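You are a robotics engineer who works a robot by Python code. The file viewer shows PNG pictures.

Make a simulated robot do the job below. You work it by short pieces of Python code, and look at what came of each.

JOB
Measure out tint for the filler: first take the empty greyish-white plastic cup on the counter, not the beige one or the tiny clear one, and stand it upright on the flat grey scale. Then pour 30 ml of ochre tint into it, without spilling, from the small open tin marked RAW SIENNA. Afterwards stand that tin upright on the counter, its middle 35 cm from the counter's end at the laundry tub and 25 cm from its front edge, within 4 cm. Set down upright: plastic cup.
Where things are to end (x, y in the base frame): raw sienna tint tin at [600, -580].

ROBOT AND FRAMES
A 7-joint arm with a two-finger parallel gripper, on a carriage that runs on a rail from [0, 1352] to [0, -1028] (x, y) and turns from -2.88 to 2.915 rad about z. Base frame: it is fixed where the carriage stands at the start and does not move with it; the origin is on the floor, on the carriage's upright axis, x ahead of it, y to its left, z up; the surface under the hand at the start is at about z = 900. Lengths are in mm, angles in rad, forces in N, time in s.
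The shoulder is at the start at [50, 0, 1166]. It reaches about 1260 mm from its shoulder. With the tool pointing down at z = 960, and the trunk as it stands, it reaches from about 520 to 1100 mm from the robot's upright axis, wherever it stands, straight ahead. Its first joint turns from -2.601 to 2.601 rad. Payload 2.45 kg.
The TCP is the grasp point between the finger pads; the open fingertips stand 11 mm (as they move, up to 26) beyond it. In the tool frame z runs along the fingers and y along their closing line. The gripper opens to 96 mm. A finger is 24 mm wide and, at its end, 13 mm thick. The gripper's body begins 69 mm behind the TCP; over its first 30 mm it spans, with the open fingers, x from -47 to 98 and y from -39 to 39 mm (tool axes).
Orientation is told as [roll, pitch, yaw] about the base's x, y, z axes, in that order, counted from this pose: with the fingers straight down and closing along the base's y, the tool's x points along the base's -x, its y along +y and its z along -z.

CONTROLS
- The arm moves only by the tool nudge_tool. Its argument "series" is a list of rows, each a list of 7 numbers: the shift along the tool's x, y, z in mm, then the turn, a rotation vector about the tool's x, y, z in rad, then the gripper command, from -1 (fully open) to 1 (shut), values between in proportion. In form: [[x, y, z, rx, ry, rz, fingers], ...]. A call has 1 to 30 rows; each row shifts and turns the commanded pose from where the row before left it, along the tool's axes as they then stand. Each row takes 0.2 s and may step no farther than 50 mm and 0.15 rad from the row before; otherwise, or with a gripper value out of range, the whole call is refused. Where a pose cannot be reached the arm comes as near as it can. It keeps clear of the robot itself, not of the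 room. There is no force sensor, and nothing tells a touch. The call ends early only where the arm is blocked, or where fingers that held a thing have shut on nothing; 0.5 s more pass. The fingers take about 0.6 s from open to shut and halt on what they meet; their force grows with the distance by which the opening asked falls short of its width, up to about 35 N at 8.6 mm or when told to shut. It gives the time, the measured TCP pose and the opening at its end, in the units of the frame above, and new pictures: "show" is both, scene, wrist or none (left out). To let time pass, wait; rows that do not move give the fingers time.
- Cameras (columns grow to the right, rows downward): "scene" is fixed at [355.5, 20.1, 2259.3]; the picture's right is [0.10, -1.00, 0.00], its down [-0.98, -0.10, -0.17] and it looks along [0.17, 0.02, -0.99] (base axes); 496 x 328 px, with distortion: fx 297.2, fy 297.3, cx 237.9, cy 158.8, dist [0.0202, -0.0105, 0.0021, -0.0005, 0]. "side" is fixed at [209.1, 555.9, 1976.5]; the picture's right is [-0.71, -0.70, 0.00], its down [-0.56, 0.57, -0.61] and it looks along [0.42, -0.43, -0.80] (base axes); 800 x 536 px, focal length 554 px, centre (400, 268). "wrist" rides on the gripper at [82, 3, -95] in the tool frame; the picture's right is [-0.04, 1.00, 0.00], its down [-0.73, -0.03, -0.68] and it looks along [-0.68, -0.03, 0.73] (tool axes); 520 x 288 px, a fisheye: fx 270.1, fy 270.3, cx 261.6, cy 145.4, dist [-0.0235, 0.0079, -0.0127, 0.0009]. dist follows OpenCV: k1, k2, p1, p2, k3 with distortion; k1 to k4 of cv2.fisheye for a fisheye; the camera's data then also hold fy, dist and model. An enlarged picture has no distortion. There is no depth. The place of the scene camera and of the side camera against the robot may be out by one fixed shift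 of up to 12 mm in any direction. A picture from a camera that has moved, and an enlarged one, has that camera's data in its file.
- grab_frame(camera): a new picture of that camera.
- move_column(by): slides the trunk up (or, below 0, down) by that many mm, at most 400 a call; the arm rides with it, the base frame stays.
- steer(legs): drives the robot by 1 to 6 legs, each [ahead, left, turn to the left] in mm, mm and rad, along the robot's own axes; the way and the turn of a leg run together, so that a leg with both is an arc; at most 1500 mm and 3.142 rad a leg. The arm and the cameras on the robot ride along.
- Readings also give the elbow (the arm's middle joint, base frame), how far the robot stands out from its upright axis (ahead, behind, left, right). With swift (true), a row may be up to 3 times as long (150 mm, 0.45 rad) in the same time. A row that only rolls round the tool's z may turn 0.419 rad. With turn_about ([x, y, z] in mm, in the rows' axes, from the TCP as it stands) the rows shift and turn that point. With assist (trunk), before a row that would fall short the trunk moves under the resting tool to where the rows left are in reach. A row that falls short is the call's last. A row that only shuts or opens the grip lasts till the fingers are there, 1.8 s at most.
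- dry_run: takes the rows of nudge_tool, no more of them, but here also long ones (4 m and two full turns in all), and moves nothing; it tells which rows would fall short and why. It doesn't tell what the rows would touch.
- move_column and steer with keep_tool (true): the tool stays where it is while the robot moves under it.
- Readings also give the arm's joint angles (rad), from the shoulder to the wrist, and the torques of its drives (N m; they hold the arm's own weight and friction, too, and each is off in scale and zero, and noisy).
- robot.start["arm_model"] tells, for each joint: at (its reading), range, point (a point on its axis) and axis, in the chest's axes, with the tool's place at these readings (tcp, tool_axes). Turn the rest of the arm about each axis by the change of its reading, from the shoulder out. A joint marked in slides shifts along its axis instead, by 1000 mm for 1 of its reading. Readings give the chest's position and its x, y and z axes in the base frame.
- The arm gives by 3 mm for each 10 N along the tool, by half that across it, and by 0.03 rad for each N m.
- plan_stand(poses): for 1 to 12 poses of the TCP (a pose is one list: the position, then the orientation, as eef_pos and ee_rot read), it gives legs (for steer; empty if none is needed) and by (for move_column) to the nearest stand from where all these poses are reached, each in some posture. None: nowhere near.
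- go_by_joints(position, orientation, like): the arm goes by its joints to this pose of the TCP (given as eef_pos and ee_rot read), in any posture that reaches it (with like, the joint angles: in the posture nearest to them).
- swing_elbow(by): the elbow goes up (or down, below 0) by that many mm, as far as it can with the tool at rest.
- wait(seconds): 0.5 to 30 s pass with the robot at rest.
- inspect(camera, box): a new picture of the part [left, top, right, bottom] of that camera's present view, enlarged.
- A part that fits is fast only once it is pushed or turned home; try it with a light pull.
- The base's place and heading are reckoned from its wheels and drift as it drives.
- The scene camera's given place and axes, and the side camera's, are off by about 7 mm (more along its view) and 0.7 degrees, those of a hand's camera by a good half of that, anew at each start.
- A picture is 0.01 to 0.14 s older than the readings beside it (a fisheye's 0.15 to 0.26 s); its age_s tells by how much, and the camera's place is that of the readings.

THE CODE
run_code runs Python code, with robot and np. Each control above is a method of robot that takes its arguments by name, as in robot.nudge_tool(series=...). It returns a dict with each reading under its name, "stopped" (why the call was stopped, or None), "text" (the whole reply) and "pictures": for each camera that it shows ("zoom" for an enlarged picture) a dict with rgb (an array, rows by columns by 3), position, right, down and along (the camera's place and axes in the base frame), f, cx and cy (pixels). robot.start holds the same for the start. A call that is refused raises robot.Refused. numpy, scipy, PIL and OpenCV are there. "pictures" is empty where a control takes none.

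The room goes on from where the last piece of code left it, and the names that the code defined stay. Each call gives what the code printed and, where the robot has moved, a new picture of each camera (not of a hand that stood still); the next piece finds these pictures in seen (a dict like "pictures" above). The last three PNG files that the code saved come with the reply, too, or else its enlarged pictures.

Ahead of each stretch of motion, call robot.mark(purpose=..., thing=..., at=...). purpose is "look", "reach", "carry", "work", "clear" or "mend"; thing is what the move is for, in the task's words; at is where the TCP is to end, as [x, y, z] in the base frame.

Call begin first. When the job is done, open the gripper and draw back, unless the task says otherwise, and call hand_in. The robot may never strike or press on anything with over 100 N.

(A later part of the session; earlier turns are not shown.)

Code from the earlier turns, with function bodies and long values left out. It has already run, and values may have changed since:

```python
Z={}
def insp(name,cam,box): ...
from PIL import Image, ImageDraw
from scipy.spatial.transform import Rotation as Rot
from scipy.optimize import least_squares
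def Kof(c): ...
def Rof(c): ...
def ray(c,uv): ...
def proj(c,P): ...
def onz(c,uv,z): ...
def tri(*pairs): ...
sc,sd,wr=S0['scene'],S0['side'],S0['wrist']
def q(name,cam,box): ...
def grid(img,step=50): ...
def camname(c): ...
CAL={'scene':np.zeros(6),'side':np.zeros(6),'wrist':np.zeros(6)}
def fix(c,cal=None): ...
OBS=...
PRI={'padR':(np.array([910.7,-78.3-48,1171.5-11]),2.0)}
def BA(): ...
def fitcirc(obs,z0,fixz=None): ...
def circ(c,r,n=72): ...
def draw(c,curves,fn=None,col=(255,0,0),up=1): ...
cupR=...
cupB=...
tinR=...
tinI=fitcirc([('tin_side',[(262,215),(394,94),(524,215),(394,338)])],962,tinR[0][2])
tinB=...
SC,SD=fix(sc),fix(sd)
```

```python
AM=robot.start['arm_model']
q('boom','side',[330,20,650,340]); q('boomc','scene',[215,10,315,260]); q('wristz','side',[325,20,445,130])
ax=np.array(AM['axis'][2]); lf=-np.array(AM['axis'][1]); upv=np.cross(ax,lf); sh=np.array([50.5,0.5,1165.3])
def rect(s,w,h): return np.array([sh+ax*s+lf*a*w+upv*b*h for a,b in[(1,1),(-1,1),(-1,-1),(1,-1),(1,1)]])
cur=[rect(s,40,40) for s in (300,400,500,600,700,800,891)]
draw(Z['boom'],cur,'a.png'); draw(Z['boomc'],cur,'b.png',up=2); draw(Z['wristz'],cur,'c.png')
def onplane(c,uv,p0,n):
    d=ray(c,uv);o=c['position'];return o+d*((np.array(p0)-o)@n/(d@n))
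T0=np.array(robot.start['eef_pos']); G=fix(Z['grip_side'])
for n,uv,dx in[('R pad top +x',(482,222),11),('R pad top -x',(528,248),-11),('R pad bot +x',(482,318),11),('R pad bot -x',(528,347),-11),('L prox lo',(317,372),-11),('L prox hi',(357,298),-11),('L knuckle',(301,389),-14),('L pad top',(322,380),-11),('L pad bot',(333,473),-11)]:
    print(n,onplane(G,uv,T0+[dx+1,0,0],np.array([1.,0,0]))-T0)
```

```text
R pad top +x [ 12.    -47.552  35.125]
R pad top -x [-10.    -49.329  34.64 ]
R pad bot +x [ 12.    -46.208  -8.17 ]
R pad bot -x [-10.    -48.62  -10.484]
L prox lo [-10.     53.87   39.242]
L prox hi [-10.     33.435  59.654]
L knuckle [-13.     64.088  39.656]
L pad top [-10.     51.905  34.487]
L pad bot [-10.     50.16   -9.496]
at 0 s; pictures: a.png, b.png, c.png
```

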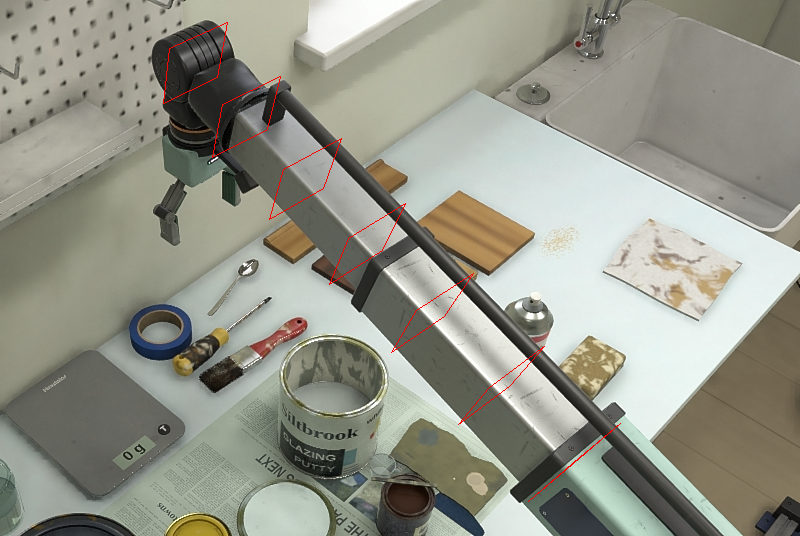

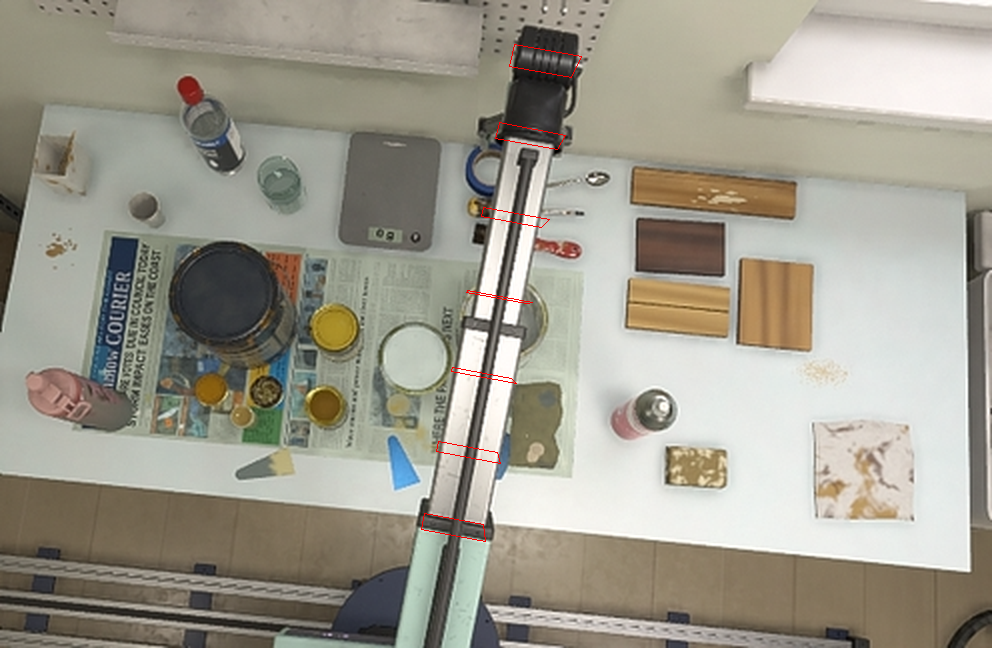

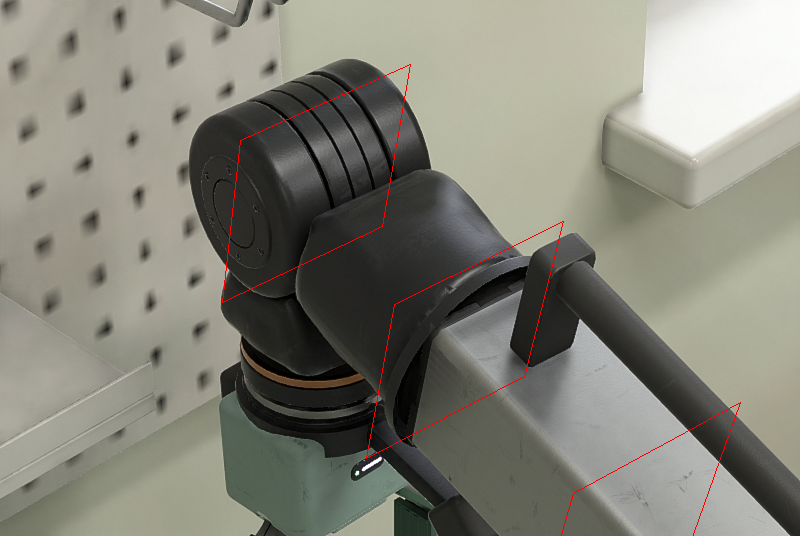

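```python
from scipy.interpolate import CubicSpline, PchipInterpolator
print('putty base',fitcirc([('z1',[(122,275),(150,325),(230,353),(290,335),(318,290)])],900,900)[0])
pb=fitcirc([('z1',[(122,275),(150,325),(230,353),(290,335),(318,290)])],900,900)[0]
for z in (1020,1030,1040,1050): print(z,fitcirc([('z1',[(125,145),(230,66),(345,150),(240,232),(160,85),(315,210)])],z,z)[0])
print('brown base',fitcirc([('z1',[(318,430),(335,470),(375,485),(415,465)])],900,900)[0])
for z in (965,975,985): print(z,fitcirc([('z1',[(328,388),(382,346),(438,392),(385,435)])],z,z)[0])
print('big top r',np.linalg.norm(onz(SD,np.array([(245,375),(294,326),(344,362),(300,410)]),1094)[:,:2]-[657,357],axis=1))
print('pink base',onz(SC,(115,169),900),'box',onz(SC,(99,76),900))
print('shelf',onplane(fix(Z['z2']),(147,414),[914,0,0],np.array([1.,0,0])),onplane(fix(Z['z2']),(136,396),[914,0,0],np.array([1.,0,0])),onplane(fix(Z['z2']),(637,130),[914,0,0],np.array([1.,0,0])))
R0=np.diag([-1.,1,-1])
def Rrpy(r): return Rot.from_euler('xyz',r).as_matrix()@R0
def rpy(R): return Rot.from_matrix(R@R0.T).as_euler('xyz')
def Ryp(yaw,pitch): return Rrpy([0,np.radians(pitch),np.radians(yaw)])
def pose(r): return np.array(r['eef_pos'],float),Rrpy(r['ee_rot'])
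def rows_from(p,R,path):
    rows=[]
    for p2,R2,g in path:
        rows.append([*map(float,R.T@(p2-p)),*map(float,Rot.from_matrix(R.T@R2).as_rotvec()),float(g)]); p,R=p2,R2
    return rows
def gcmd(gap): return float(np.clip(1-gap/48,-1,1))
def prof(n,ramp=0.3):
    t=np.linspace(0,1,1001); v=np.minimum(1,np.minimum(t,1-t)/ramp); v=0.5-0.5*np.cos(np.pi*v); s=np.cumsum(v); s=(s-s[0])/(s[-1]-s[0])
    return np.interp(np.arange(1,n+1)/n,t,s)
def spline(via,n,ramp=0.3):
    # via: x,y,z,yaw,pitch(deg),gap
    V=np.array(via,float); d=np.sqrt((np.diff(V[:,:3],axis=0)**2).sum(1)+((np.diff(V[:,3:5],axis=0)*3)**2).sum(1)); u=np.r_[0,np.cumsum(d)]/d.sum()
    Q=PchipInterpolator(u,V)(prof(n,ramp))
    return [(a[:3],Ryp(a[3],a[4]),gcmd(a[5])) for a in Q]
CYL={'big':(657,357,97,1096),'yellow':(645,195,41,992),'bottle':(968,443,42,1140),'glass':(900,322,39,996),'spray':(545,-331,35,1085),'tiny':(485,336,21,951),'beige':(530,76,21,962),'putty':(pb[0],pb[1],72,1045),'brown':(490,-50,50,985),'pink':(468,590,50,1180),'box':(930,735,65,1060)}
BOX={'shelf':([912,0,1315],[1045,486,1350]),'wall':([1035,-1000,900],[1200,1000,2500]),'peg':([1005,-130,1250],[1200,700,2500]),'sponge':([438,-504,900],[516,-386,935])}
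def boxpts(lo,hi,st=10):
    g=np.meshgrid(*[np.linspace(a,b,max(2,int((b-a)/st)+1)) for a,b in zip(lo,hi)]);return np.stack(g,-1).reshape(-1,3)
def robot_pts(p,R,g,held=None,shz=1165):
    gap=48*(1-g); h=gap/2; tip=11+15*np.sqrt(max(0,1-(gap/96)**2))*0.9
    parts={'fing':np.vstack([boxpts([-12,h,tip-45],[12,h+14,tip],6),boxpts([-14,h,tip-62],[14,h+28,tip-38],6)])}
    parts['fing']=np.vstack([parts['fing'],parts['fing']*[1,-1,1]])
    parts['body']=boxpts([-47,-45,-180],[47,45,-69]); parts['cam']=boxpts([47,-22,-130],[105,25,-69])
    if held is not None: parts['held']=held
    out={k:p+v@R.T for k,v in parts.items()}
    w=p-216.6*R[:,2]; a=np.array([w[0],w[1],0]);a/=np.linalg.norm(a); s=a*50+[0,0,shz]; L=np.linalg.norm(w-s); e=(w-s)/L; l=np.array([-a[1],a[0],0]); u=np.cross(e,l)
    B=np.array([e,l,u]); out['boom']=s+boxpts([0,-42,-48],[L-80,42,48],14)@B; out['wrist']=w+boxpts([-80,-42,-42],[40,42,42],14)@B
    return out,L
def clear(path,held=None,extra={},show=45):
    best={};Ls=[]
    for i,(p,R,g) in enumerate(path):
        parts,L=robot_pts(p,R,g,held);Ls.append(L)
        for pn,P in parts.items():
            for n,(x,y,r,zt) in {**CYL,**extra}.items():
                dr=np.hypot(P[:,0]-x,P[:,1]-y)-r;dz=P[:,2]-zt
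                d=np.where((dr<0)&(dz<0),np.maximum(dr,dz),np.hypot(np.maximum(dr,0),np.maximum(dz,0))).min()
                if d<best.get((n,pn),(1e9,))[0]: best[(n,pn)]=(round(float(d)),i)
            for n,(lo,hi) in BOX.items():
                d=np.linalg.norm(np.maximum(0,np.maximum(np.array(lo)-P,P-np.array(hi))),axis=1).min()
                if d<best.get((n,pn),(1e9,))[0]: best[(n,pn)]=(round(float(d)),i)
    print('L',round(min(Ls)),round(max(Ls)),{k:v for k,v in sorted(best.items(),key=lambda a:a[1]) if v[0]<show})
cur=robot.start
p,R=pose(cur)
path=spline([[*p,0,0,96],[835,-45,1160,-4,0,95],[800,120,1135,-20,0,92],[808,380,1105,-48,0,86],[830,530,1070,-60,0,82],[835,559,1020,-60,0,80]],24,0.25)
clear(path,extra={'cup':(835,559,28,958)})
rows=rows_from(p,R,path); print(np.abs(np.array(rows)).max(0),np.linalg.norm(np.array(rows)[:,:3],axis=1).max())
print(robot.dry_run(series=rows)['text'])
clear([(np.array([835,559,950.]),Ryp(-60,0),gcmd(80))])
```

```text
putty base [676.142 -85.219 900.     70.331]
1020 [ 685.596  -97.542 1020.      72.709]
1030 [ 680.555  -90.732 1030.      71.944]
1040 [ 675.514  -83.921 1040.      71.178]
1050 [ 670.473  -77.111 1050.      70.412]
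brown base [512.942 -50.885 900.     34.388]
965 [511.494 -49.316 965.     34.34 ]
975 [508.462 -43.359 975.     33.998]
985 [505.431 -37.401 985.     33.656]
big top r [84.147 83.752 87.811 82.024]
pink base [471.312 586.731 900.   ] box [909.356 737.274 900.   ]
shelf [ 914.     484.553 1328.073] [ 914.     483.984 1347.638] [ 914.       7.364 1329.043]
L 781 958 {('big', 'fing'): (4, 15), ('shelf', 'body'): (19, 3), ('shelf', 'wrist'): (24, 3), ('peg', 'wrist'): (43, 0)}
[30.171 41.946 21.891  0.     0.     0.079  1.   ] 45.101556066541335
every row is in reach
L 955 955 {('big', 'boom'): (22, 0)}
at 0 s; pictures: scene, wrist, side
```

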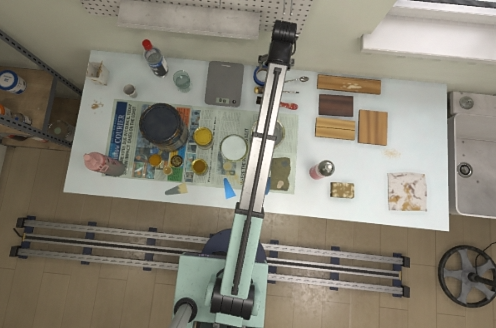

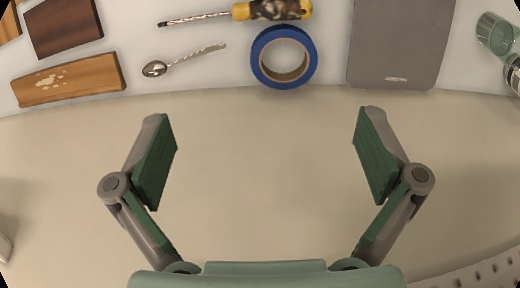

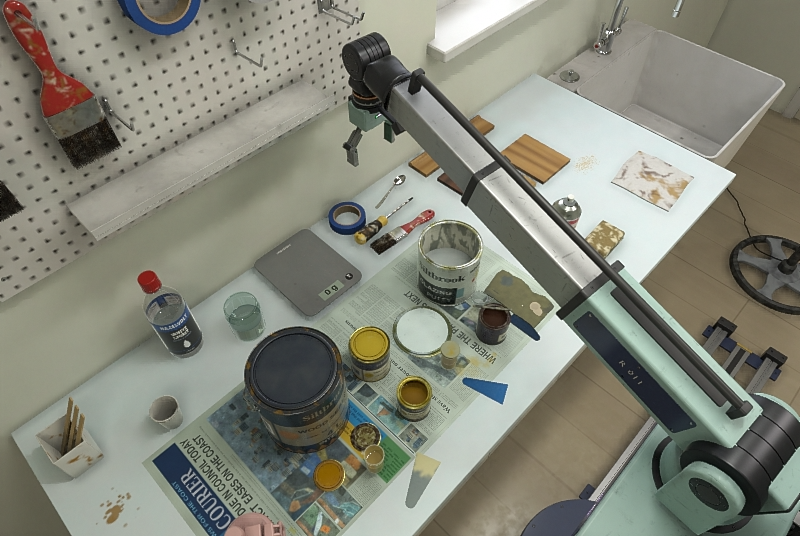

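```python
CYL['brown']=(513,-51,48,975); CYL['big']=(657,357,93,1096); BOX['shelf']=([912,3,1324],[1045,486,1350]); CYL['box']=(915,737,65,1060)
def ik(p,R,shz=1165.3):
    w=p-216.6*R[:,2]; az=np.arctan2(w[1],w[0]); a=np.array([np.cos(az),np.sin(az),0]); s=a*50+[0,0,shz]; L=np.linalg.norm(w-s); e=(w-s)/L; l=np.array([-a[1],a[0],0]); u=np.cross(e,l)
    z=R[:,2]; q6=-np.arccos(z@e); q5=np.arctan2(z@l,-(z@u)); l2=l*np.cos(q5)+u*np.sin(q5)
    q7=np.arctan2(np.cross(l2,R[:,1])@z,l2@R[:,1])
    return np.array([-az,np.pi/2+np.arcsin(e[2]),L,q5,q6,q7])
print(ik(*pose(cur)))
for n,p_,y_,pi_ in [('cup',[835,559,950],-60,0),('scale',[925,132,966],-75,0),('tin',[514,197,939],-72,35),('pour0',[925,70,1020],-90,35),('pour1',[925,84,1010],-90,-22),('place',[600,-580,939],-160,35)]:
    p_=np.array(p_,float);R_=Ryp(y_,pi_);print(n,R_[:,2],R_[:,0],ik(p_,R_)); clear([(p_,R_,gcmd(90))])
p,R=pose(cur)
path=spline([[*p,0,0,96],[828,-58,1165,-3,0,96],[795,110,1155,-18,0,93],[812,380,1140,-46,0,86],[832,530,1085,-59,0,82],[835,559,1015,-60,0,80]],24,0.25)
clear(path,extra={'cup':(835,559,28,958)})
rows=rows_from(p,R,path); print(np.linalg.norm(np.array(rows)[:,:3],axis=1).max())
```

```text
[  0.086   1.823 892.322   0.     -1.823  -0.087]
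cup [ 0.  0. -1.] [-0.5    0.866  0.   ] [ -0.59    1.572 954.842   0.     -1.572   1.637]
L 955 955 {('big', 'boom'): (22, 0)}
scale [ 0.  0. -1.] [-0.259  0.966  0.   ] [ -0.142   1.59  884.54    0.     -1.59    1.451]
L 885 885 {('wall', 'fing'): (36, 0), ('peg', 'wrist'): (43, 0)}
tin [-0.177  0.546 -0.819] [-0.253  0.779  0.574] [ -0.142   1.475 510.335   0.601  -1.59    1.375]
L 510 510 {('yellow', 'fing'): (10, 0), ('beige', 'body'): (21, 0), ('yellow', 'body'): (38, 0)}
pour0 [-0.     0.574 -0.819] [-0.     0.819  0.574] [  0.059   1.607 877.177   0.611  -1.634   1.544]
L 877 877 {('wall', 'fing'): (37, 0), ('peg', 'wrist'): (40, 0)}
pour1 [ 0.    -0.375 -0.927] [-0.     0.927 -0.375] [ -0.177   1.622 890.79   -0.38   -1.684   1.716]
L 891 891 {('peg', 'wrist'): (35, 0), ('wall', 'fing'): (37, 0)}
place [ 0.539  0.196 -0.819] [0.77  0.28  0.574] [  0.911   1.505 739.672   0.596  -1.339   1.791]
L 740 740 {('sponge', 'fing'): (42, 0)}
L 778 957 {('big', 'fing'): (28, 15), ('shelf', 'wrist'): (28, 17), ('shelf', 'body'): (31, 3), ('cup', 'fing'): (40, 23), ('peg', 'wrist'): (43, 0)}
50.142871830207156
at 0 s; pictures: none, as the robot has not moved
```

```python
def go(path,show=None,frm=None):
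    global cur,CMD
    p,R=frm if frm is not None else pose(cur)
    rows=rows_from(p,R,path)
    kw={'show':show} if show else {}
    cur=robot.nudge_tool(series=rows,**kw); CMD=path[-1]
    p,R=pose(cur)
    print('t',cur['time'],'pos',p,'err',p-path[-1][0],'roterr',Rot.from_matrix(R@path[-1][1].T).as_rotvec(),'gap',cur['finger_gap'],'stopped',cur['stopped'],'chest',cur['chest position'],'q',cur['joint angles'])
    return cur
p,R=pose(cur)
path=spline([[*p,0,0,96],[826,-60,1165,-3,0,96],[795,110,1157,-18,0,93],[808,380,1143,-46,0,86],[828,530,1085,-59,0,82],[835,559,1015,-60,0,80]],26,0.25)
clear(path,extra={'cup':(835,559,28,958)})
robot.mark(purpose='reach',thing='greyish-white plastic cup',at=[835,559,950])
go(path)
```

```text
L 779 957 {('big', 'fing'): (30, 17), ('shelf', 'body'): (32, 3), ('shelf', 'wrist'): (33, 19), ('cup', 'fing'): (40, 25), ('peg', 'wrist'): (43, 0)}
t 5.7 pos [ 834.4  560.4 1014.5] err [-0.6  1.4 -0.5] roterr [ 0.     0.004 -0.001] gap 80.6 stopped None chest [0.5, 0.5, 1165.3] q [-0.62, 1.639, 0.264, 0.243, 0.002, -1.642, 1.669]
at 6 s; pictures: scene, wrist, side
```

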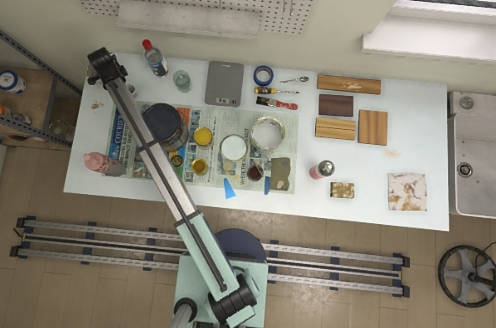

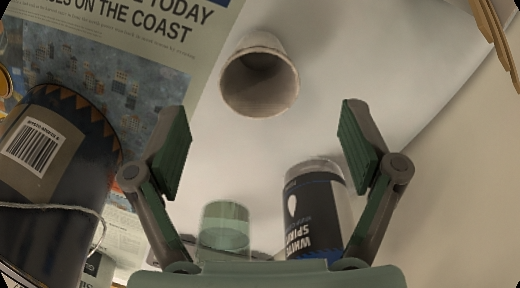

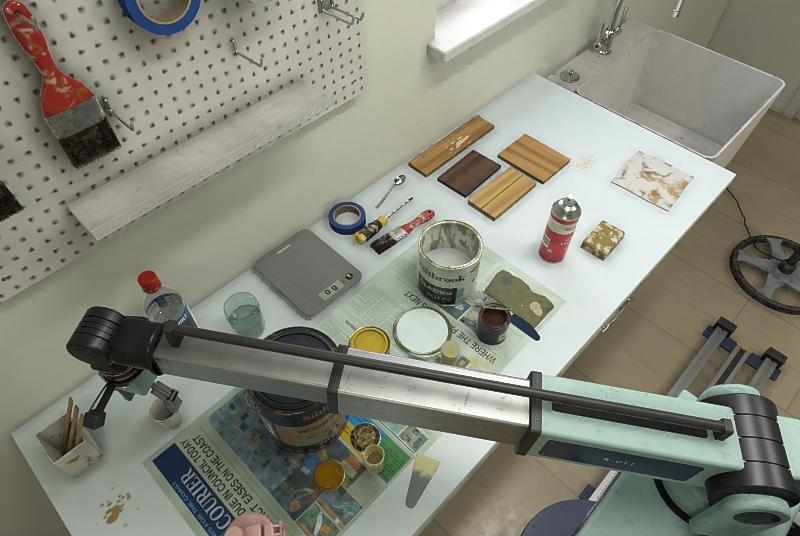

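```python
q('wcup','wrist',[195,15,325,135]); q('scup2','side',[70,350,215,450]); q('wf','wrist',[130,20,400,220])
cc=[circ([835,559,957.5],27.3),circ([835,559,900],19.2)]
def fingers(r):
    p,R=pose(r);h=r['finger_gap']/2; tip=11+15*np.sqrt(max(0,1-(2*h/96)**2))*0.9
    return [p+np.array([[-11,s*h,tip-45],[11,s*h,tip-45],[11,s*h,tip],[-11,s*h,tip],[-11,s*h,tip-45]])@R.T for s in(1,-1)]
draw(Z['wcup'],cc,'a.png');draw(Z['scup2'],cc+fingers(cur),'b.png');draw(Z['wf'],cc+fingers(cur),'c.png')
```

```text
at 6 s; pictures: a.png, b.png, c.png
```

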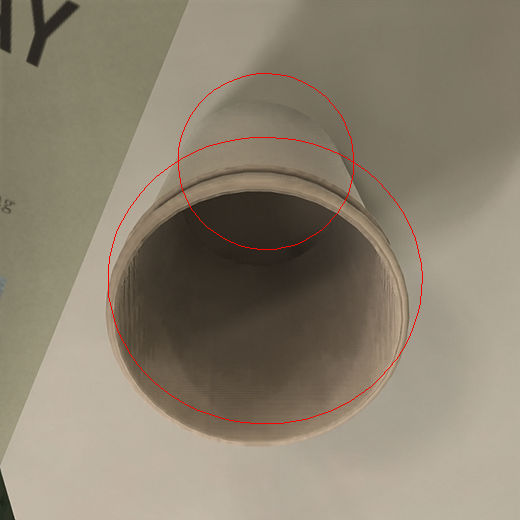

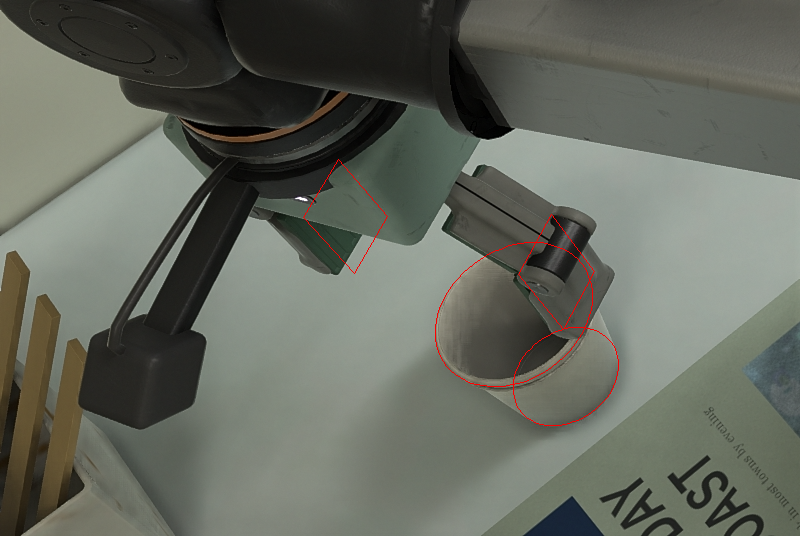

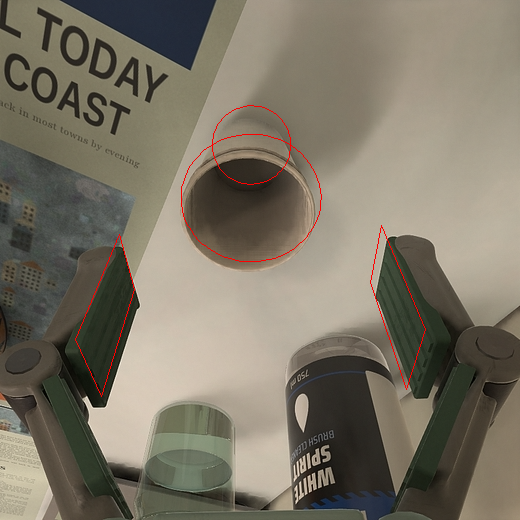

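```python
q('wnews','wrist',[60,0,260,110]); q('snews','side',[135,410,240,490]); q('sfing','side',[110,372,190,425])
T1=pose(cur)
```

```text
at 6 s; pictures: 037_zoom.png, 038_zoom.png, 039_zoom.png
```

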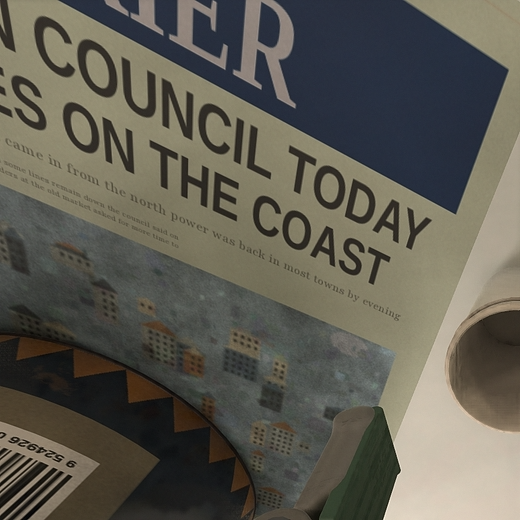

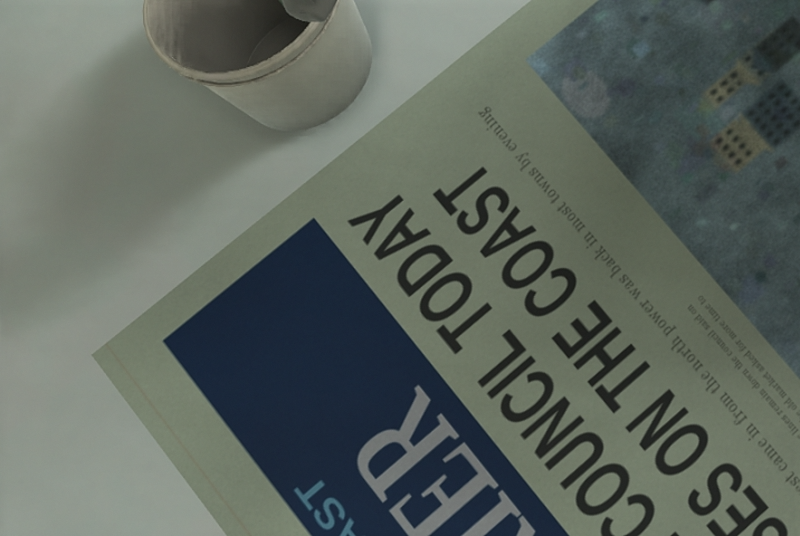

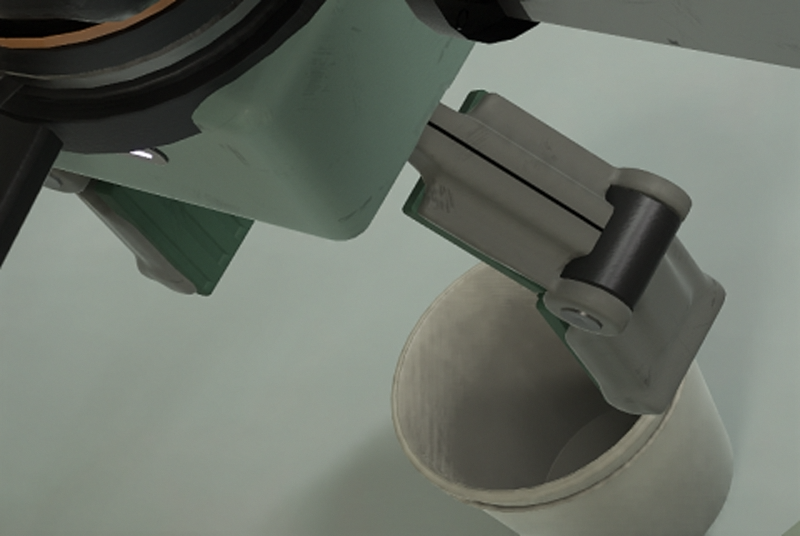

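```python
q('wfl','wrist',[120,95,220,205]); q('wfr','wrist',[305,90,405,200]); q('cnews','scene',[105,88,147,116])
```

```text
at 6 s; pictures: 040_zoom.png, 041_zoom.png, 042_zoom.png
```

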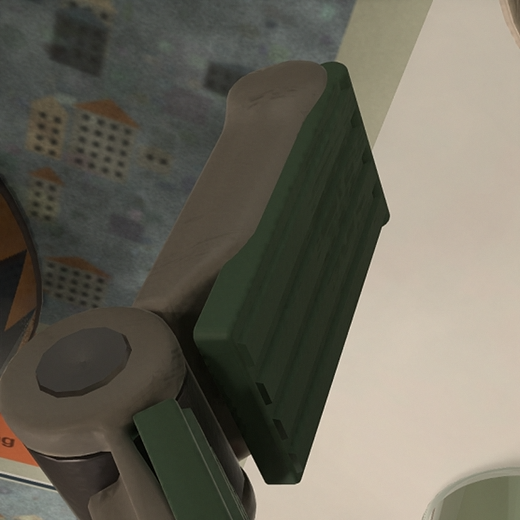

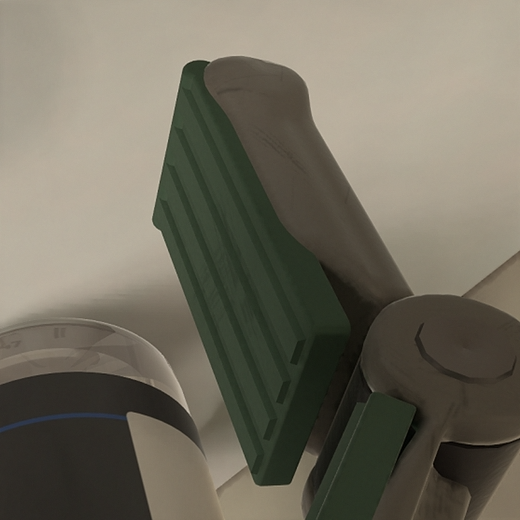

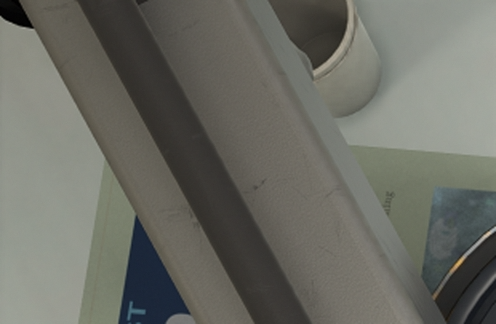

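```python
OBS.update({'n1':[('wnews',(456,214)),('snews',(314,218)),('cup_scene',(208,290))],
'n2':[('wnews',(509,68)),('snews',(163,341)),('cup_scene',(86,279))],
'n3':[('wnews',(395,352)),('snews',(527,62)),('cnews',(432,187))],
'n4':[('snews',(91,355)),('cup_scene',(52,250))],
'n5':[('wnews',(81,130)),('snews',(680,452))]})
PADS=[('wfl',(343,62),1,-1,0),('wfl',(391,221),-1,-1,0),('wfl',(238,340),1,-1,1),('wfl',(300,483),-1,-1,1),('wfr',(184,61),1,1,0),('wfr',(151,224),-1,1,0),('wfr',(315,333),1,1,1),('wfr',(256,485),-1,1,1),('sfing',(209,296),1,1,0)]
def BA(extra=None):
    names=list(OBS); X0=[]
    for n in names:
        o=OBS[n]
        X0.append(PRI[n][0] if n in PRI else (tri(*[(fix(Z[a]),u) for a,u in o])[0] if len(o)>1 else onz(Z[o[0][0]],o[0][1],900)))
    def res(x,verbose=False):
        cal={'scene':x[:6],'side':x[6:12],'wrist':x[12:18]}; sh=x[18:21]; w,h,tip,top=x[21:25]
        P=dict(zip(names,x[25:].reshape(-1,3))); r=[]; F={}
        def ob(a,X,u,n):
            if a not in F: F[a]=fix(Z[a],cal)
            c=F[a]; dist=np.linalg.norm(X-c['position']); s=max(1.2,0.5*c['f']/dist)
            e=(proj(c,X)-u)/s
            if verbose and np.abs(e).max()>1.5: print(n,a,e)
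            return list(e)
        for n in names:
            for a,u in OBS[n]: r+=ob(a,P[n],u,n)
            if n in PRI: r+=list((P[n]-PRI[n][0])/PRI[n][1])
        for a,u,sx,sy,k in PADS: r+=ob(a,T1[0]+T1[1]@[sx*w,sy*h,(tip,top)[k]],u,'pad')
        r+=[(w-11.5)/1,(h-40.3)/0.7,(tip-16)/3,(tip-top-45)/2]
        r+=list((x[:3]-Rof(sc)@sh)/[4,4,7])+list((x[6:9]-Rof(sd)@sh)/[4,4,7])+list(sh/5)+list(x[12:15]/2.5)
        r+=list(x[3:6]/0.008)+list(x[9:12]/0.008)+list(x[15:18]/0.005)
        zs=np.array([P[k][2] for k in('FR','BR','BL','FL')]+[P[k][2]-0.5 for k in names if k[0]=='n'])
        r+=list((zs-zs.mean())/0.5)+[(zs.mean()-900)/4]
        r+=[(P['FR'][0]-P['FL'][0])/4,(P['BR'][0]-P['BL'][0])/4,(P['FR'][1]-P['BR'][1])/2,(P['FL'][1]-P['BL'][1])/2,(P['FR'][0]-350)/5,(P['FR'][1]+930)/5]
        return np.array(r)
    s=least_squares(res,np.r_[CAL['scene'],CAL['side'],CAL['wrist'],0,0,0,11.5,40.3,16,-29,np.ravel(X0)],x_scale='jac')
    x=s.x; res(x,True)
    CAL.update({'scene':x[:6],'side':x[6:12],'wrist':x[12:18]})
    print('cost',s.cost,CAL,x[18:25])
    P=dict(zip(names,x[25:].reshape(-1,3)))
    print({n:P[n].round(1).tolist() for n in names})
    return P
PT=BA()
rimobs=[('cup_side',[(197,262),(212,200),(260,142),(320,108),(375,100),(430,114),(470,155),(483,205),(225,333),(203,295)]),('cup_scene',[(159,146),(175,106),(230,81),(275,96),(298,140),(175,190)]),('wcup',[(106,310),(409,310),(258,446),(150,405),(365,406),(125,245),(390,245)])]
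print(fitcirc(rimobs[:2],957)); print(fitcirc(rimobs,957)); print(fitcirc(rimobs[2:],955,955))
```

```text
pad wfl [1.677 1.55 ]
pad wfr [ 1.924 -1.583]
pad wfr [-1.796 -0.472]
cost 27.477788812452513 {'scene': array([ 3.781,  1.781,  7.936,  0.01 , -0.005,  0.002]), 'side': array([ 7.11 ,  0.388, 12.956, -0.002,  0.001,  0.004]), 'wrist': array([-0.583, -2.03 , -1.158, -0.003,  0.003, -0.005])} [ -0.932  -4.526  -4.577  11.646  40.436  14.091 -28.337]
{'FR': [346.8, -928.6, 899.2], 'BR': [1037.7, -928.6, 899.1], 'BL': [1038.7, 795.8, 899.3], 'FL': [347.2, 796.1, 899.1], 'dBR': [851.6, 100.9, 917.3], 'dFR': [827.9, 101.2, 917.6], 'dFL': [828.1, 160.9, 917.4], 'dBL': [852.1, 161.3, 917.1], 'T': [839.4, 76.3, 920.2], 'H': [1015.5, 150.5, 917.1], 'r': [1016.3, 110.0, 915.3], 'tin': [513.9, 195.3, 963.1], 'padR': [910.8, -126.7, 1160.9], 'n1': [793.2, 578.3, 899.4], 'n2': [792.6, 627.9, 899.7], 'n3': [789.5, 508.4, 899.7], 'n4': [803.5, 644.2, 899.6], 'n5': [662.0, 541.7, 899.6]}
(array([834.403, 555.501, 957.492,  27.144]), array([ 0. ,  0.4,  0.4,  0.4, -0. , -0.3, -0.4,  0.2,  0.1, -0.2, -0.1, -0.1, -0.6, -0.3,  0.5,  0.1]))
(array([833.983, 555.377, 958.074,  27.045]), array([ 0.2,  0.5,  0.5,  0.5,  0. , -0.3, -0.5,  0.2,  0.3,  0. , -0.1,  0. , -0.3,  0. ,  0.8, -0.1,  0.1, -0.5, -0.2, -0.1, -0.6, -0. , -0.4]))
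(array([834.47 , 553.712, 955.   ,  27.343]), array([ 0. , -0. ,  0.1, -0. , -0.1, -0.1,  0.1,  0. ]))
at 6 s; pictures: none, as the robot has not moved
```

```python
p,R=pose(cur)
robot.mark(purpose='reach',thing='greyish-white plastic cup',at=[834,555,950])
path=spline([[*p,-60,0,80],[834,555.3,985,-60,0,76],[834,555.2,950,-60,0,70]],7,0.4)
path.append((path[-1][0],path[-1][1],gcmd(49.5)))
clear(path)
go(path)
q('wg','wrist',[170,80,350,230]);q('sg','side',[110,372,210,445])
```

```text
L 952 957 {('big', 'boom'): (22, 6)}
t 8.0 pos [835.8 553.3 950.2] err [ 1.8 -1.9  0.2] roterr [-0.002 -0.002 -0.001] gap 50.5 stopped None chest [0.5, 0.5, 1165.3] q [-0.614, 1.573, 0.262, 0.241, -0.002, -1.571, 1.663]
at 8 s; pictures: scene, wrist, side, 044_zoom.png, 045_zoom.png
```

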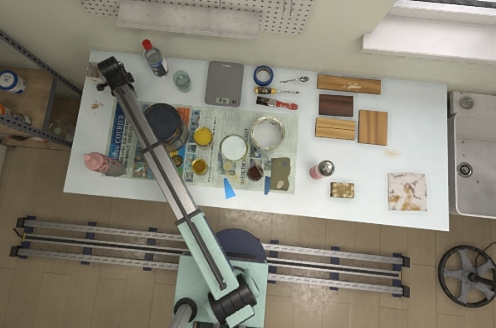

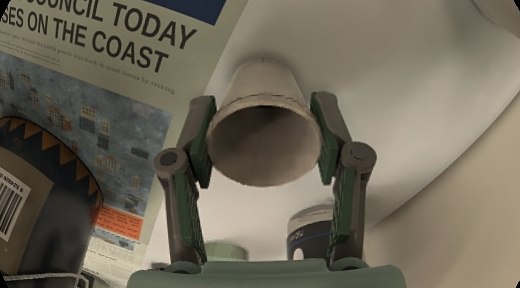

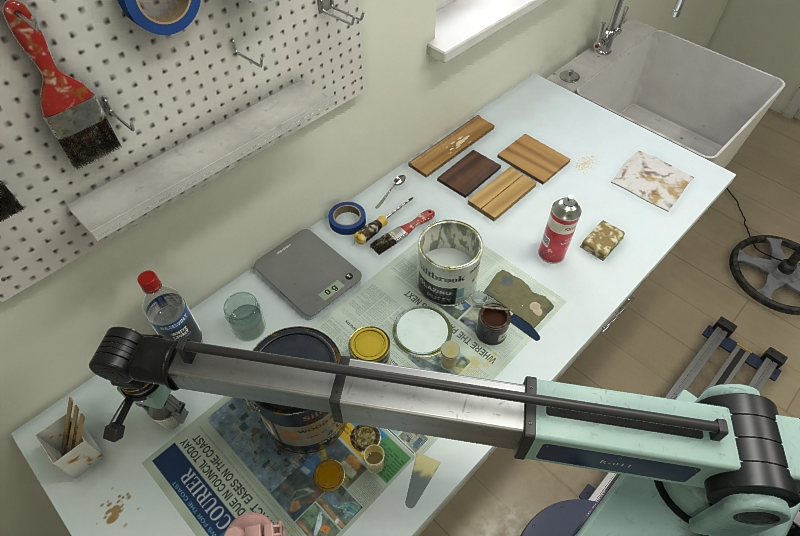

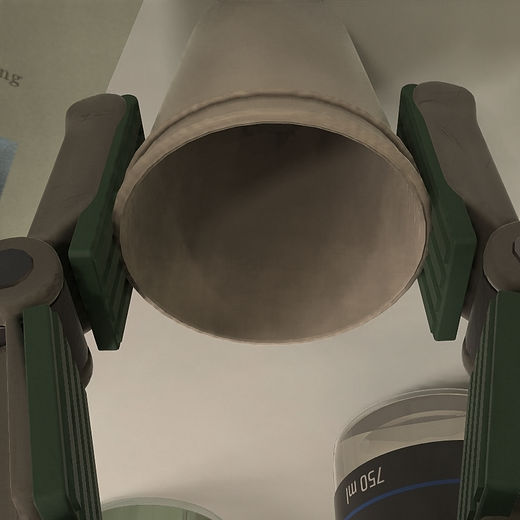

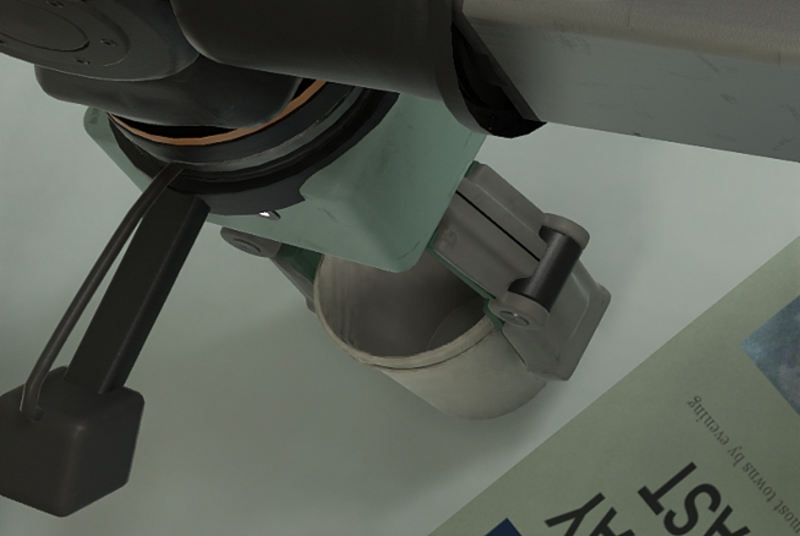

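```python
f=fitcirc([('wg',[(113,225),(432,220),(275,344),(150,302),(400,295),(135,160),(410,157)]),('sg',[(314,287),(322,322),(350,351),(323,256)])],958);print(f)
p,R=pose(cur); print('cup rim in tool',R.T@(f[0][:3]-p))
print('base now',fitcirc([('sg',[(450,411),(480,419),(510,413),(535,396)])],899.3,899.3)[0])
print('base before',fitcirc([('cup_side',[(529,330),(515,375),(480,412),(440,430),(405,434)])],899.3,899.3)[0])
print([robot.grab_frame(camera='wrist').get('finger_gap') for i in range(3)])
print('scale corners',onz(fix(Z['scale_scene']),np.array([(154,31),(364,50),(336,308),(124,288)]),917))
draw(Z['sg'],[circ([834.3,555.5,957.5],27.1),circ([833.9,555.5,899.3],19.1)],'a.png')
heldcup=np.vstack([circ([0,0,z],r,24) for z,r in[(-8,28),(20,24),(51,20)]])
path=spline([[*p,-60,0,49.5],[834,550,1000,-61,0,49.5],[824,470,1055,-66,0,49.5],[822,320,1068,-72,0,49.5],[868,190,1050,-75,0,49.5],[920,134,1005,-75,0,49.5],[925,131,975,-75,0,49.5]],22,0.25)
clear(path,heldcup)
```

```text
(array([835.149, 556.454, 957.915,  26.877]), array([-0.2, -0.5,  0.2, -0.1, -0.4,  0.5,  0.4,  0.6, -0.1, -0.8,  0.3]))
cup rim in tool [ 3.034  1.018 -7.723]
base now [834.323 557.061 899.3    17.006]
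base before [833.823 555.663 899.3    18.529]
[None, None, None]
scale corners [[1034.481  216.46   917.   ]
 [1035.448   44.862  917.   ]
 [ 815.628   46.022  917.   ]
 [ 815.087  215.065  917.   ]]
L 832 952 {('shelf', 'wrist'): (13, 14), ('big', 'fing'): (19, 9), ('big', 'boom'): (23, 0), ('glass', 'held'): (29, 11), ('peg', 'wrist'): (37, 19), ('bottle', 'body'): (42, 6), ('big', 'body'): (43, 10)}
at 8 s; pictures: a.png
```

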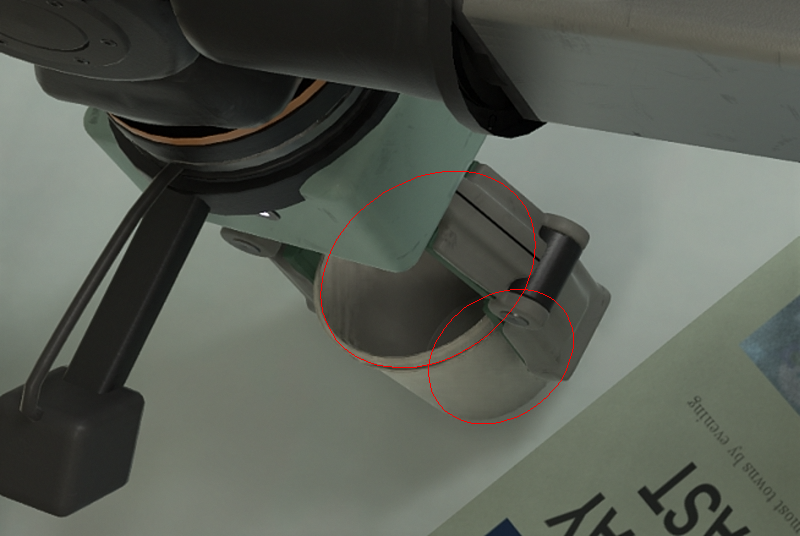

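```python
# commanded pose as the controller holds it (previous target less the reading's error when rows were made)
CMD=(CMD[0]+np.array([0.6,-1.4,0.5]),Rot.from_rotvec([0,-0.004,0.001]).as_matrix()@CMD[1],CMD[2])
def go2(path,show=None): return go(path,show,frm=CMD[:2])
g=46.4
path=spline([[*CMD[0],-60,0,g],[835,548,1000,-61,0,g],[830,470,1052,-65,0,g],[828,330,1063,-70,0,g],[856,205,1036,-74,0,g],[914,134,1000,-75,0,g],[921,128,967.3,-75,0,g]],24,0.3)
clear(path,heldcup)
robot.mark(purpose='carry',thing='greyish-white plastic cup',at=[921,128,967])
go2(path)
q('wg2','wrist',[170,40,350,220]);q('sg2','side',[255,205,375,315])
```

```text
L 833 952 {('glass', 'held'): (20, 12), ('big', 'boom'): (23, 0), ('big', 'fing'): (26, 10), ('shelf', 'wrist'): (27, 15), ('bottle', 'body'): (35, 7), ('glass', 'fing'): (37, 14), ('big', 'body'): (41, 11), ('big', 'cam'): (43, 13), ('peg', 'wrist'): (43, 20), ('bottle', 'fing'): (44, 8)}
t 12.9 pos [920.5 129.6 968.8] err [-0.5  1.6  1.5] roterr [ 0.002  0.001 -0.002] gap 49.1 stopped None chest [-0.4, 0.4, 1165.9] q [-0.147, 1.592, 0.22, 0.201, 0.002, -1.593, 1.459]
at 13 s; pictures: scene, wrist, side, 051_zoom.png, 052_zoom.png
```

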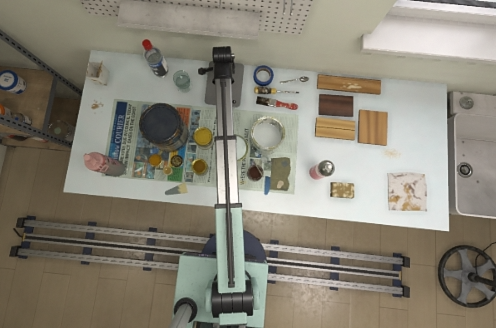

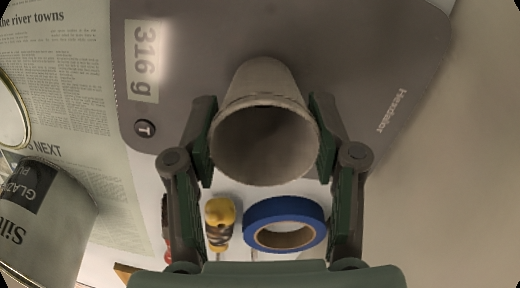

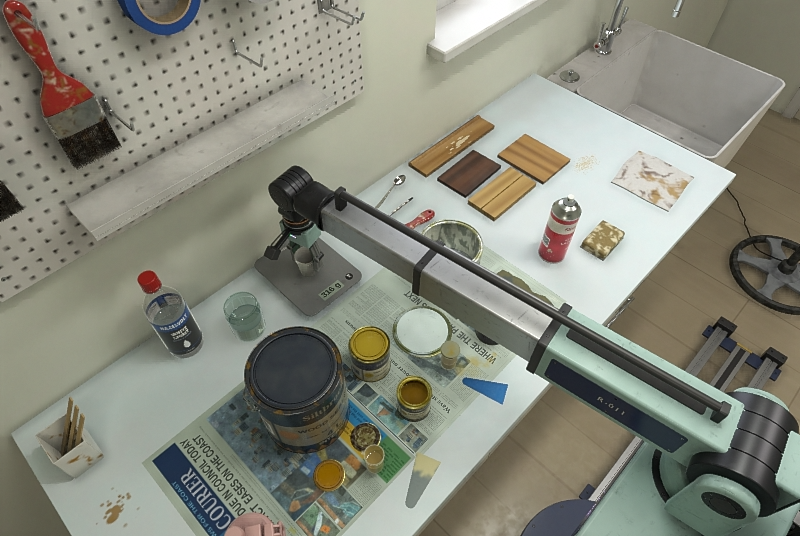

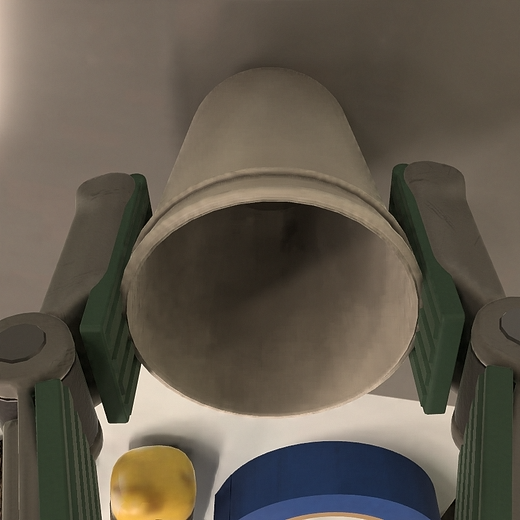

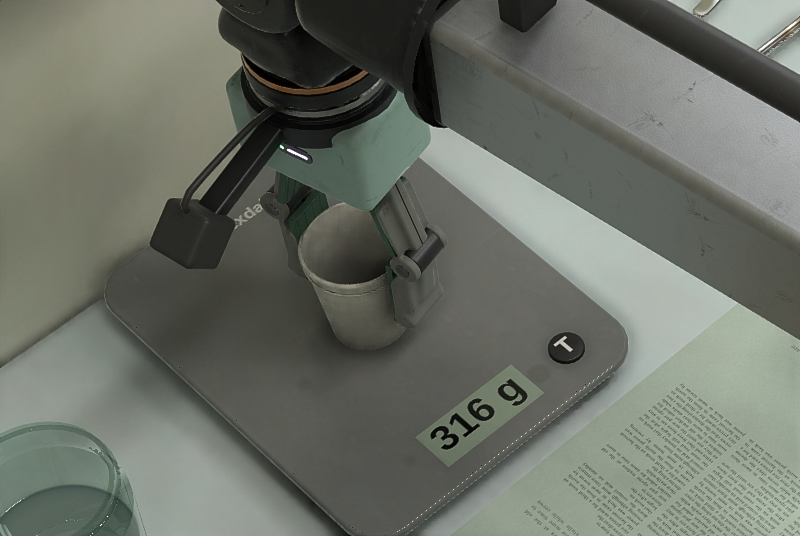

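```python
q('beige','side',[420,325,490,385]); q('yel','side',[335,318,405,388])
tinR=fitcirc([('tin_side',[(220,215),(394,55),(568,215),(394,381),(270,102),(518,102)]),('tin_scene',[(143,177),(229,92),(315,177),(229,263)])],962)[0]
tinB=fitcirc([('tin_side',[(221,365),(250,440),(320,493),(390,506),(470,483),(530,425),(553,355)]),('tin_scene',[(329,195),(305,252),(247,278),(205,266)])],900,899.8)[0]
print(tinR,tinB)
draw(Z['beige'],[circ([530,76,962],21),circ([530,76,900],21)],'a.png');draw(Z['yel'],[circ([645,195,992],41),circ([645,195,900],41)],'b.png')
```

```text
[513.872 195.197 964.267  34.849] [514.648 195.464 899.8    34.759]
at 13 s; pictures: a.png, b.png
```

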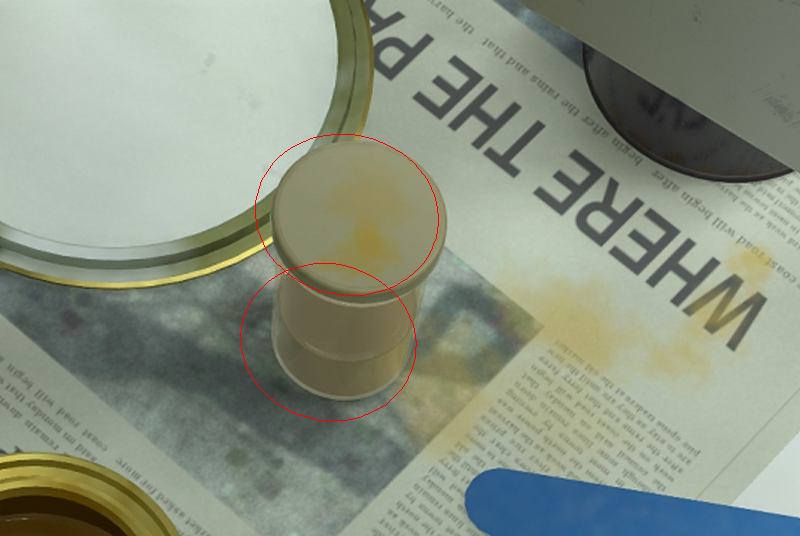

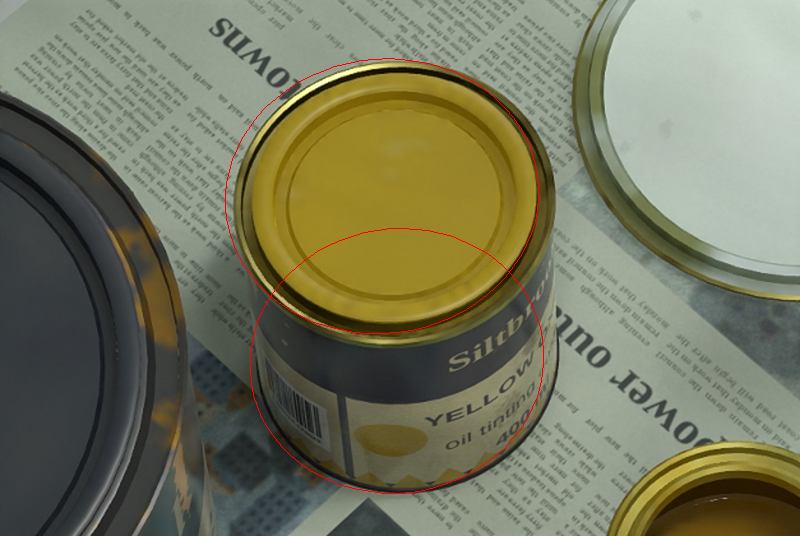

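```python
CYL['yellow']=(642,192,42.5,993);CYL['beige']=(530,71,21,961)
TIN=np.array([514.2,195.3,939.5])
for y_ in(-75,-70,-65,-60,-55):
    R_=Ryp(y_,35);print(y_,end=' ');clear([(TIN-R_[:,2]*d,R_,gcmd(88)) for d in range(0,90,10)])
YG=-63;RG=Ryp(YG,35); pre=TIN-RG[:,2]*75; print(pre)
c0=CMD[0]
path1=[(c0,CMD[1],gcmd(76))]+spline([[*c0,-75,0,76],[918,127,1003,-75,0,80],[880,122,1035,-74,3,84],[760,118,1060,-70,16,88],[620,125,1050,-65,31,88],[*pre,YG,35,88]],18,0.3)
clear(path1,extra={'cup':(920,132,28,976),'tin':(514,195,35,964)})
rows=rows_from(*CMD[:2],path1);print(np.linalg.norm(np.array(rows)[:,:3],axis=1).round(), robot.dry_run(series=rows)['text'])
```

```text
-75 L 504 509 {('yellow', 'fing'): (8, 0), ('beige', 'body'): (25, 0), ('yellow', 'body'): (35, 0)}
-70 L 514 524 {('yellow', 'fing'): (4, 3), ('beige', 'body'): (24, 1), ('yellow', 'body'): (32, 0)}
-65 L 525 538 {('yellow', 'fing'): (0, 3), ('beige', 'body'): (22, 1), ('yellow', 'body'): (27, 0)}
-60 L 535 551 {('yellow', 'fing'): (-3, 5), ('beige', 'body'): (18, 0), ('yellow', 'body'): (22, 1)}
-55 L 545 565 {('yellow', 'fing'): (-3, 4), ('yellow', 'body'): (15, 0), ('beige', 'body'): (17, 0)}
[ 533.73   156.97  1000.936]
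L 542 880 {('yellow', 'fing'): (3, 15), ('cup', 'fing'): (10, 3), ('shelf', 'wrist'): (24, 6), ('tin', 'fing'): (31, 18), ('peg', 'wrist'): (42, 2)}
[ 0.  1.  8. 17. 23. 37. 34. 36. 36. 35. 36. 36. 35. 33. 34. 28. 18.  7.  1.] every row is in reach
at 13 s; pictures: scene, wrist, side
```

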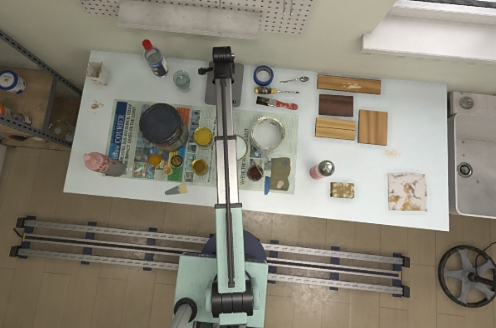

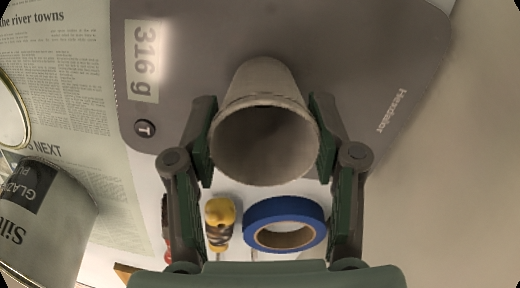

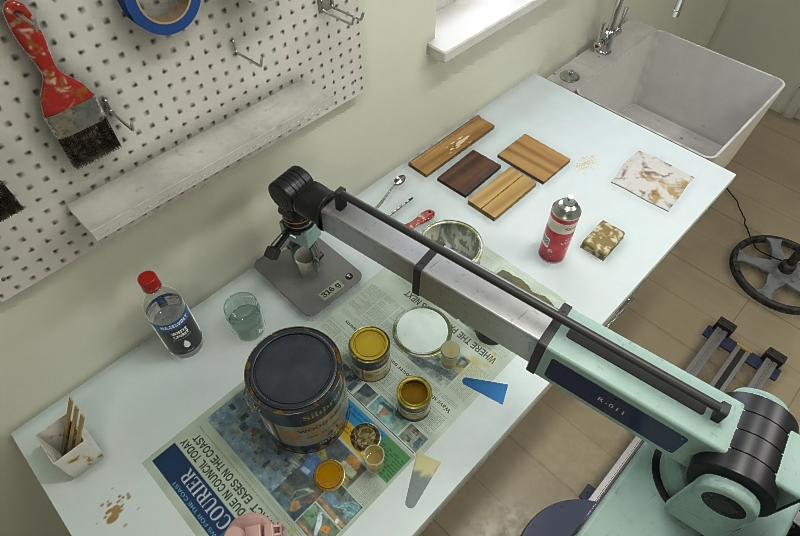

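```python
for pi_ in (35,30):
  for y_ in(-95,-90,-85,-80):
    R_=Ryp(y_,pi_);a=Ryp(-90,20)[:,2];print(pi_,y_,end=' ');clear([(TIN-a*d,R_,gcmd(84)) for d in range(0,100,10)])
print('Lmin',891.5-431.4)
```

```text
35 -95 L 456 461 {('yellow', 'fing'): (16, 1), ('beige', 'body'): (24, 0)}
35 -90 L 467 472 {('yellow', 'fing'): (15, 0), ('beige', 'body'): (25, 0)}
35 -85 L 478 482 {('yellow', 'fing'): (15, 1), ('beige', 'body'): (26, 0), ('yellow', 'body'): (42, 0)}
35 -80 L 488 493 {('yellow', 'fing'): (13, 0), ('beige', 'body'): (26, 0), ('yellow', 'body'): (39, 0)}
30 -95 L 460 464 {('yellow', 'fing'): (15, 0), ('beige', 'body'): (30, 0)}
30 -90 L 469 473 {('yellow', 'fing'): (15, 0), ('beige', 'body'): (32, 0), ('yellow', 'body'): (44, 0)}
30 -85 L 478 482 {('yellow', 'fing'): (15, 1), ('beige', 'body'): (33, 0), ('yellow', 'body'): (42, 0)}
30 -80 L 488 492 {('yellow', 'fing'): (13, 0), ('beige', 'body'): (33, 0), ('yellow', 'body'): (39, 0)}
Lmin 460.1
at 13 s; pictures: none, as the robot has not moved
```

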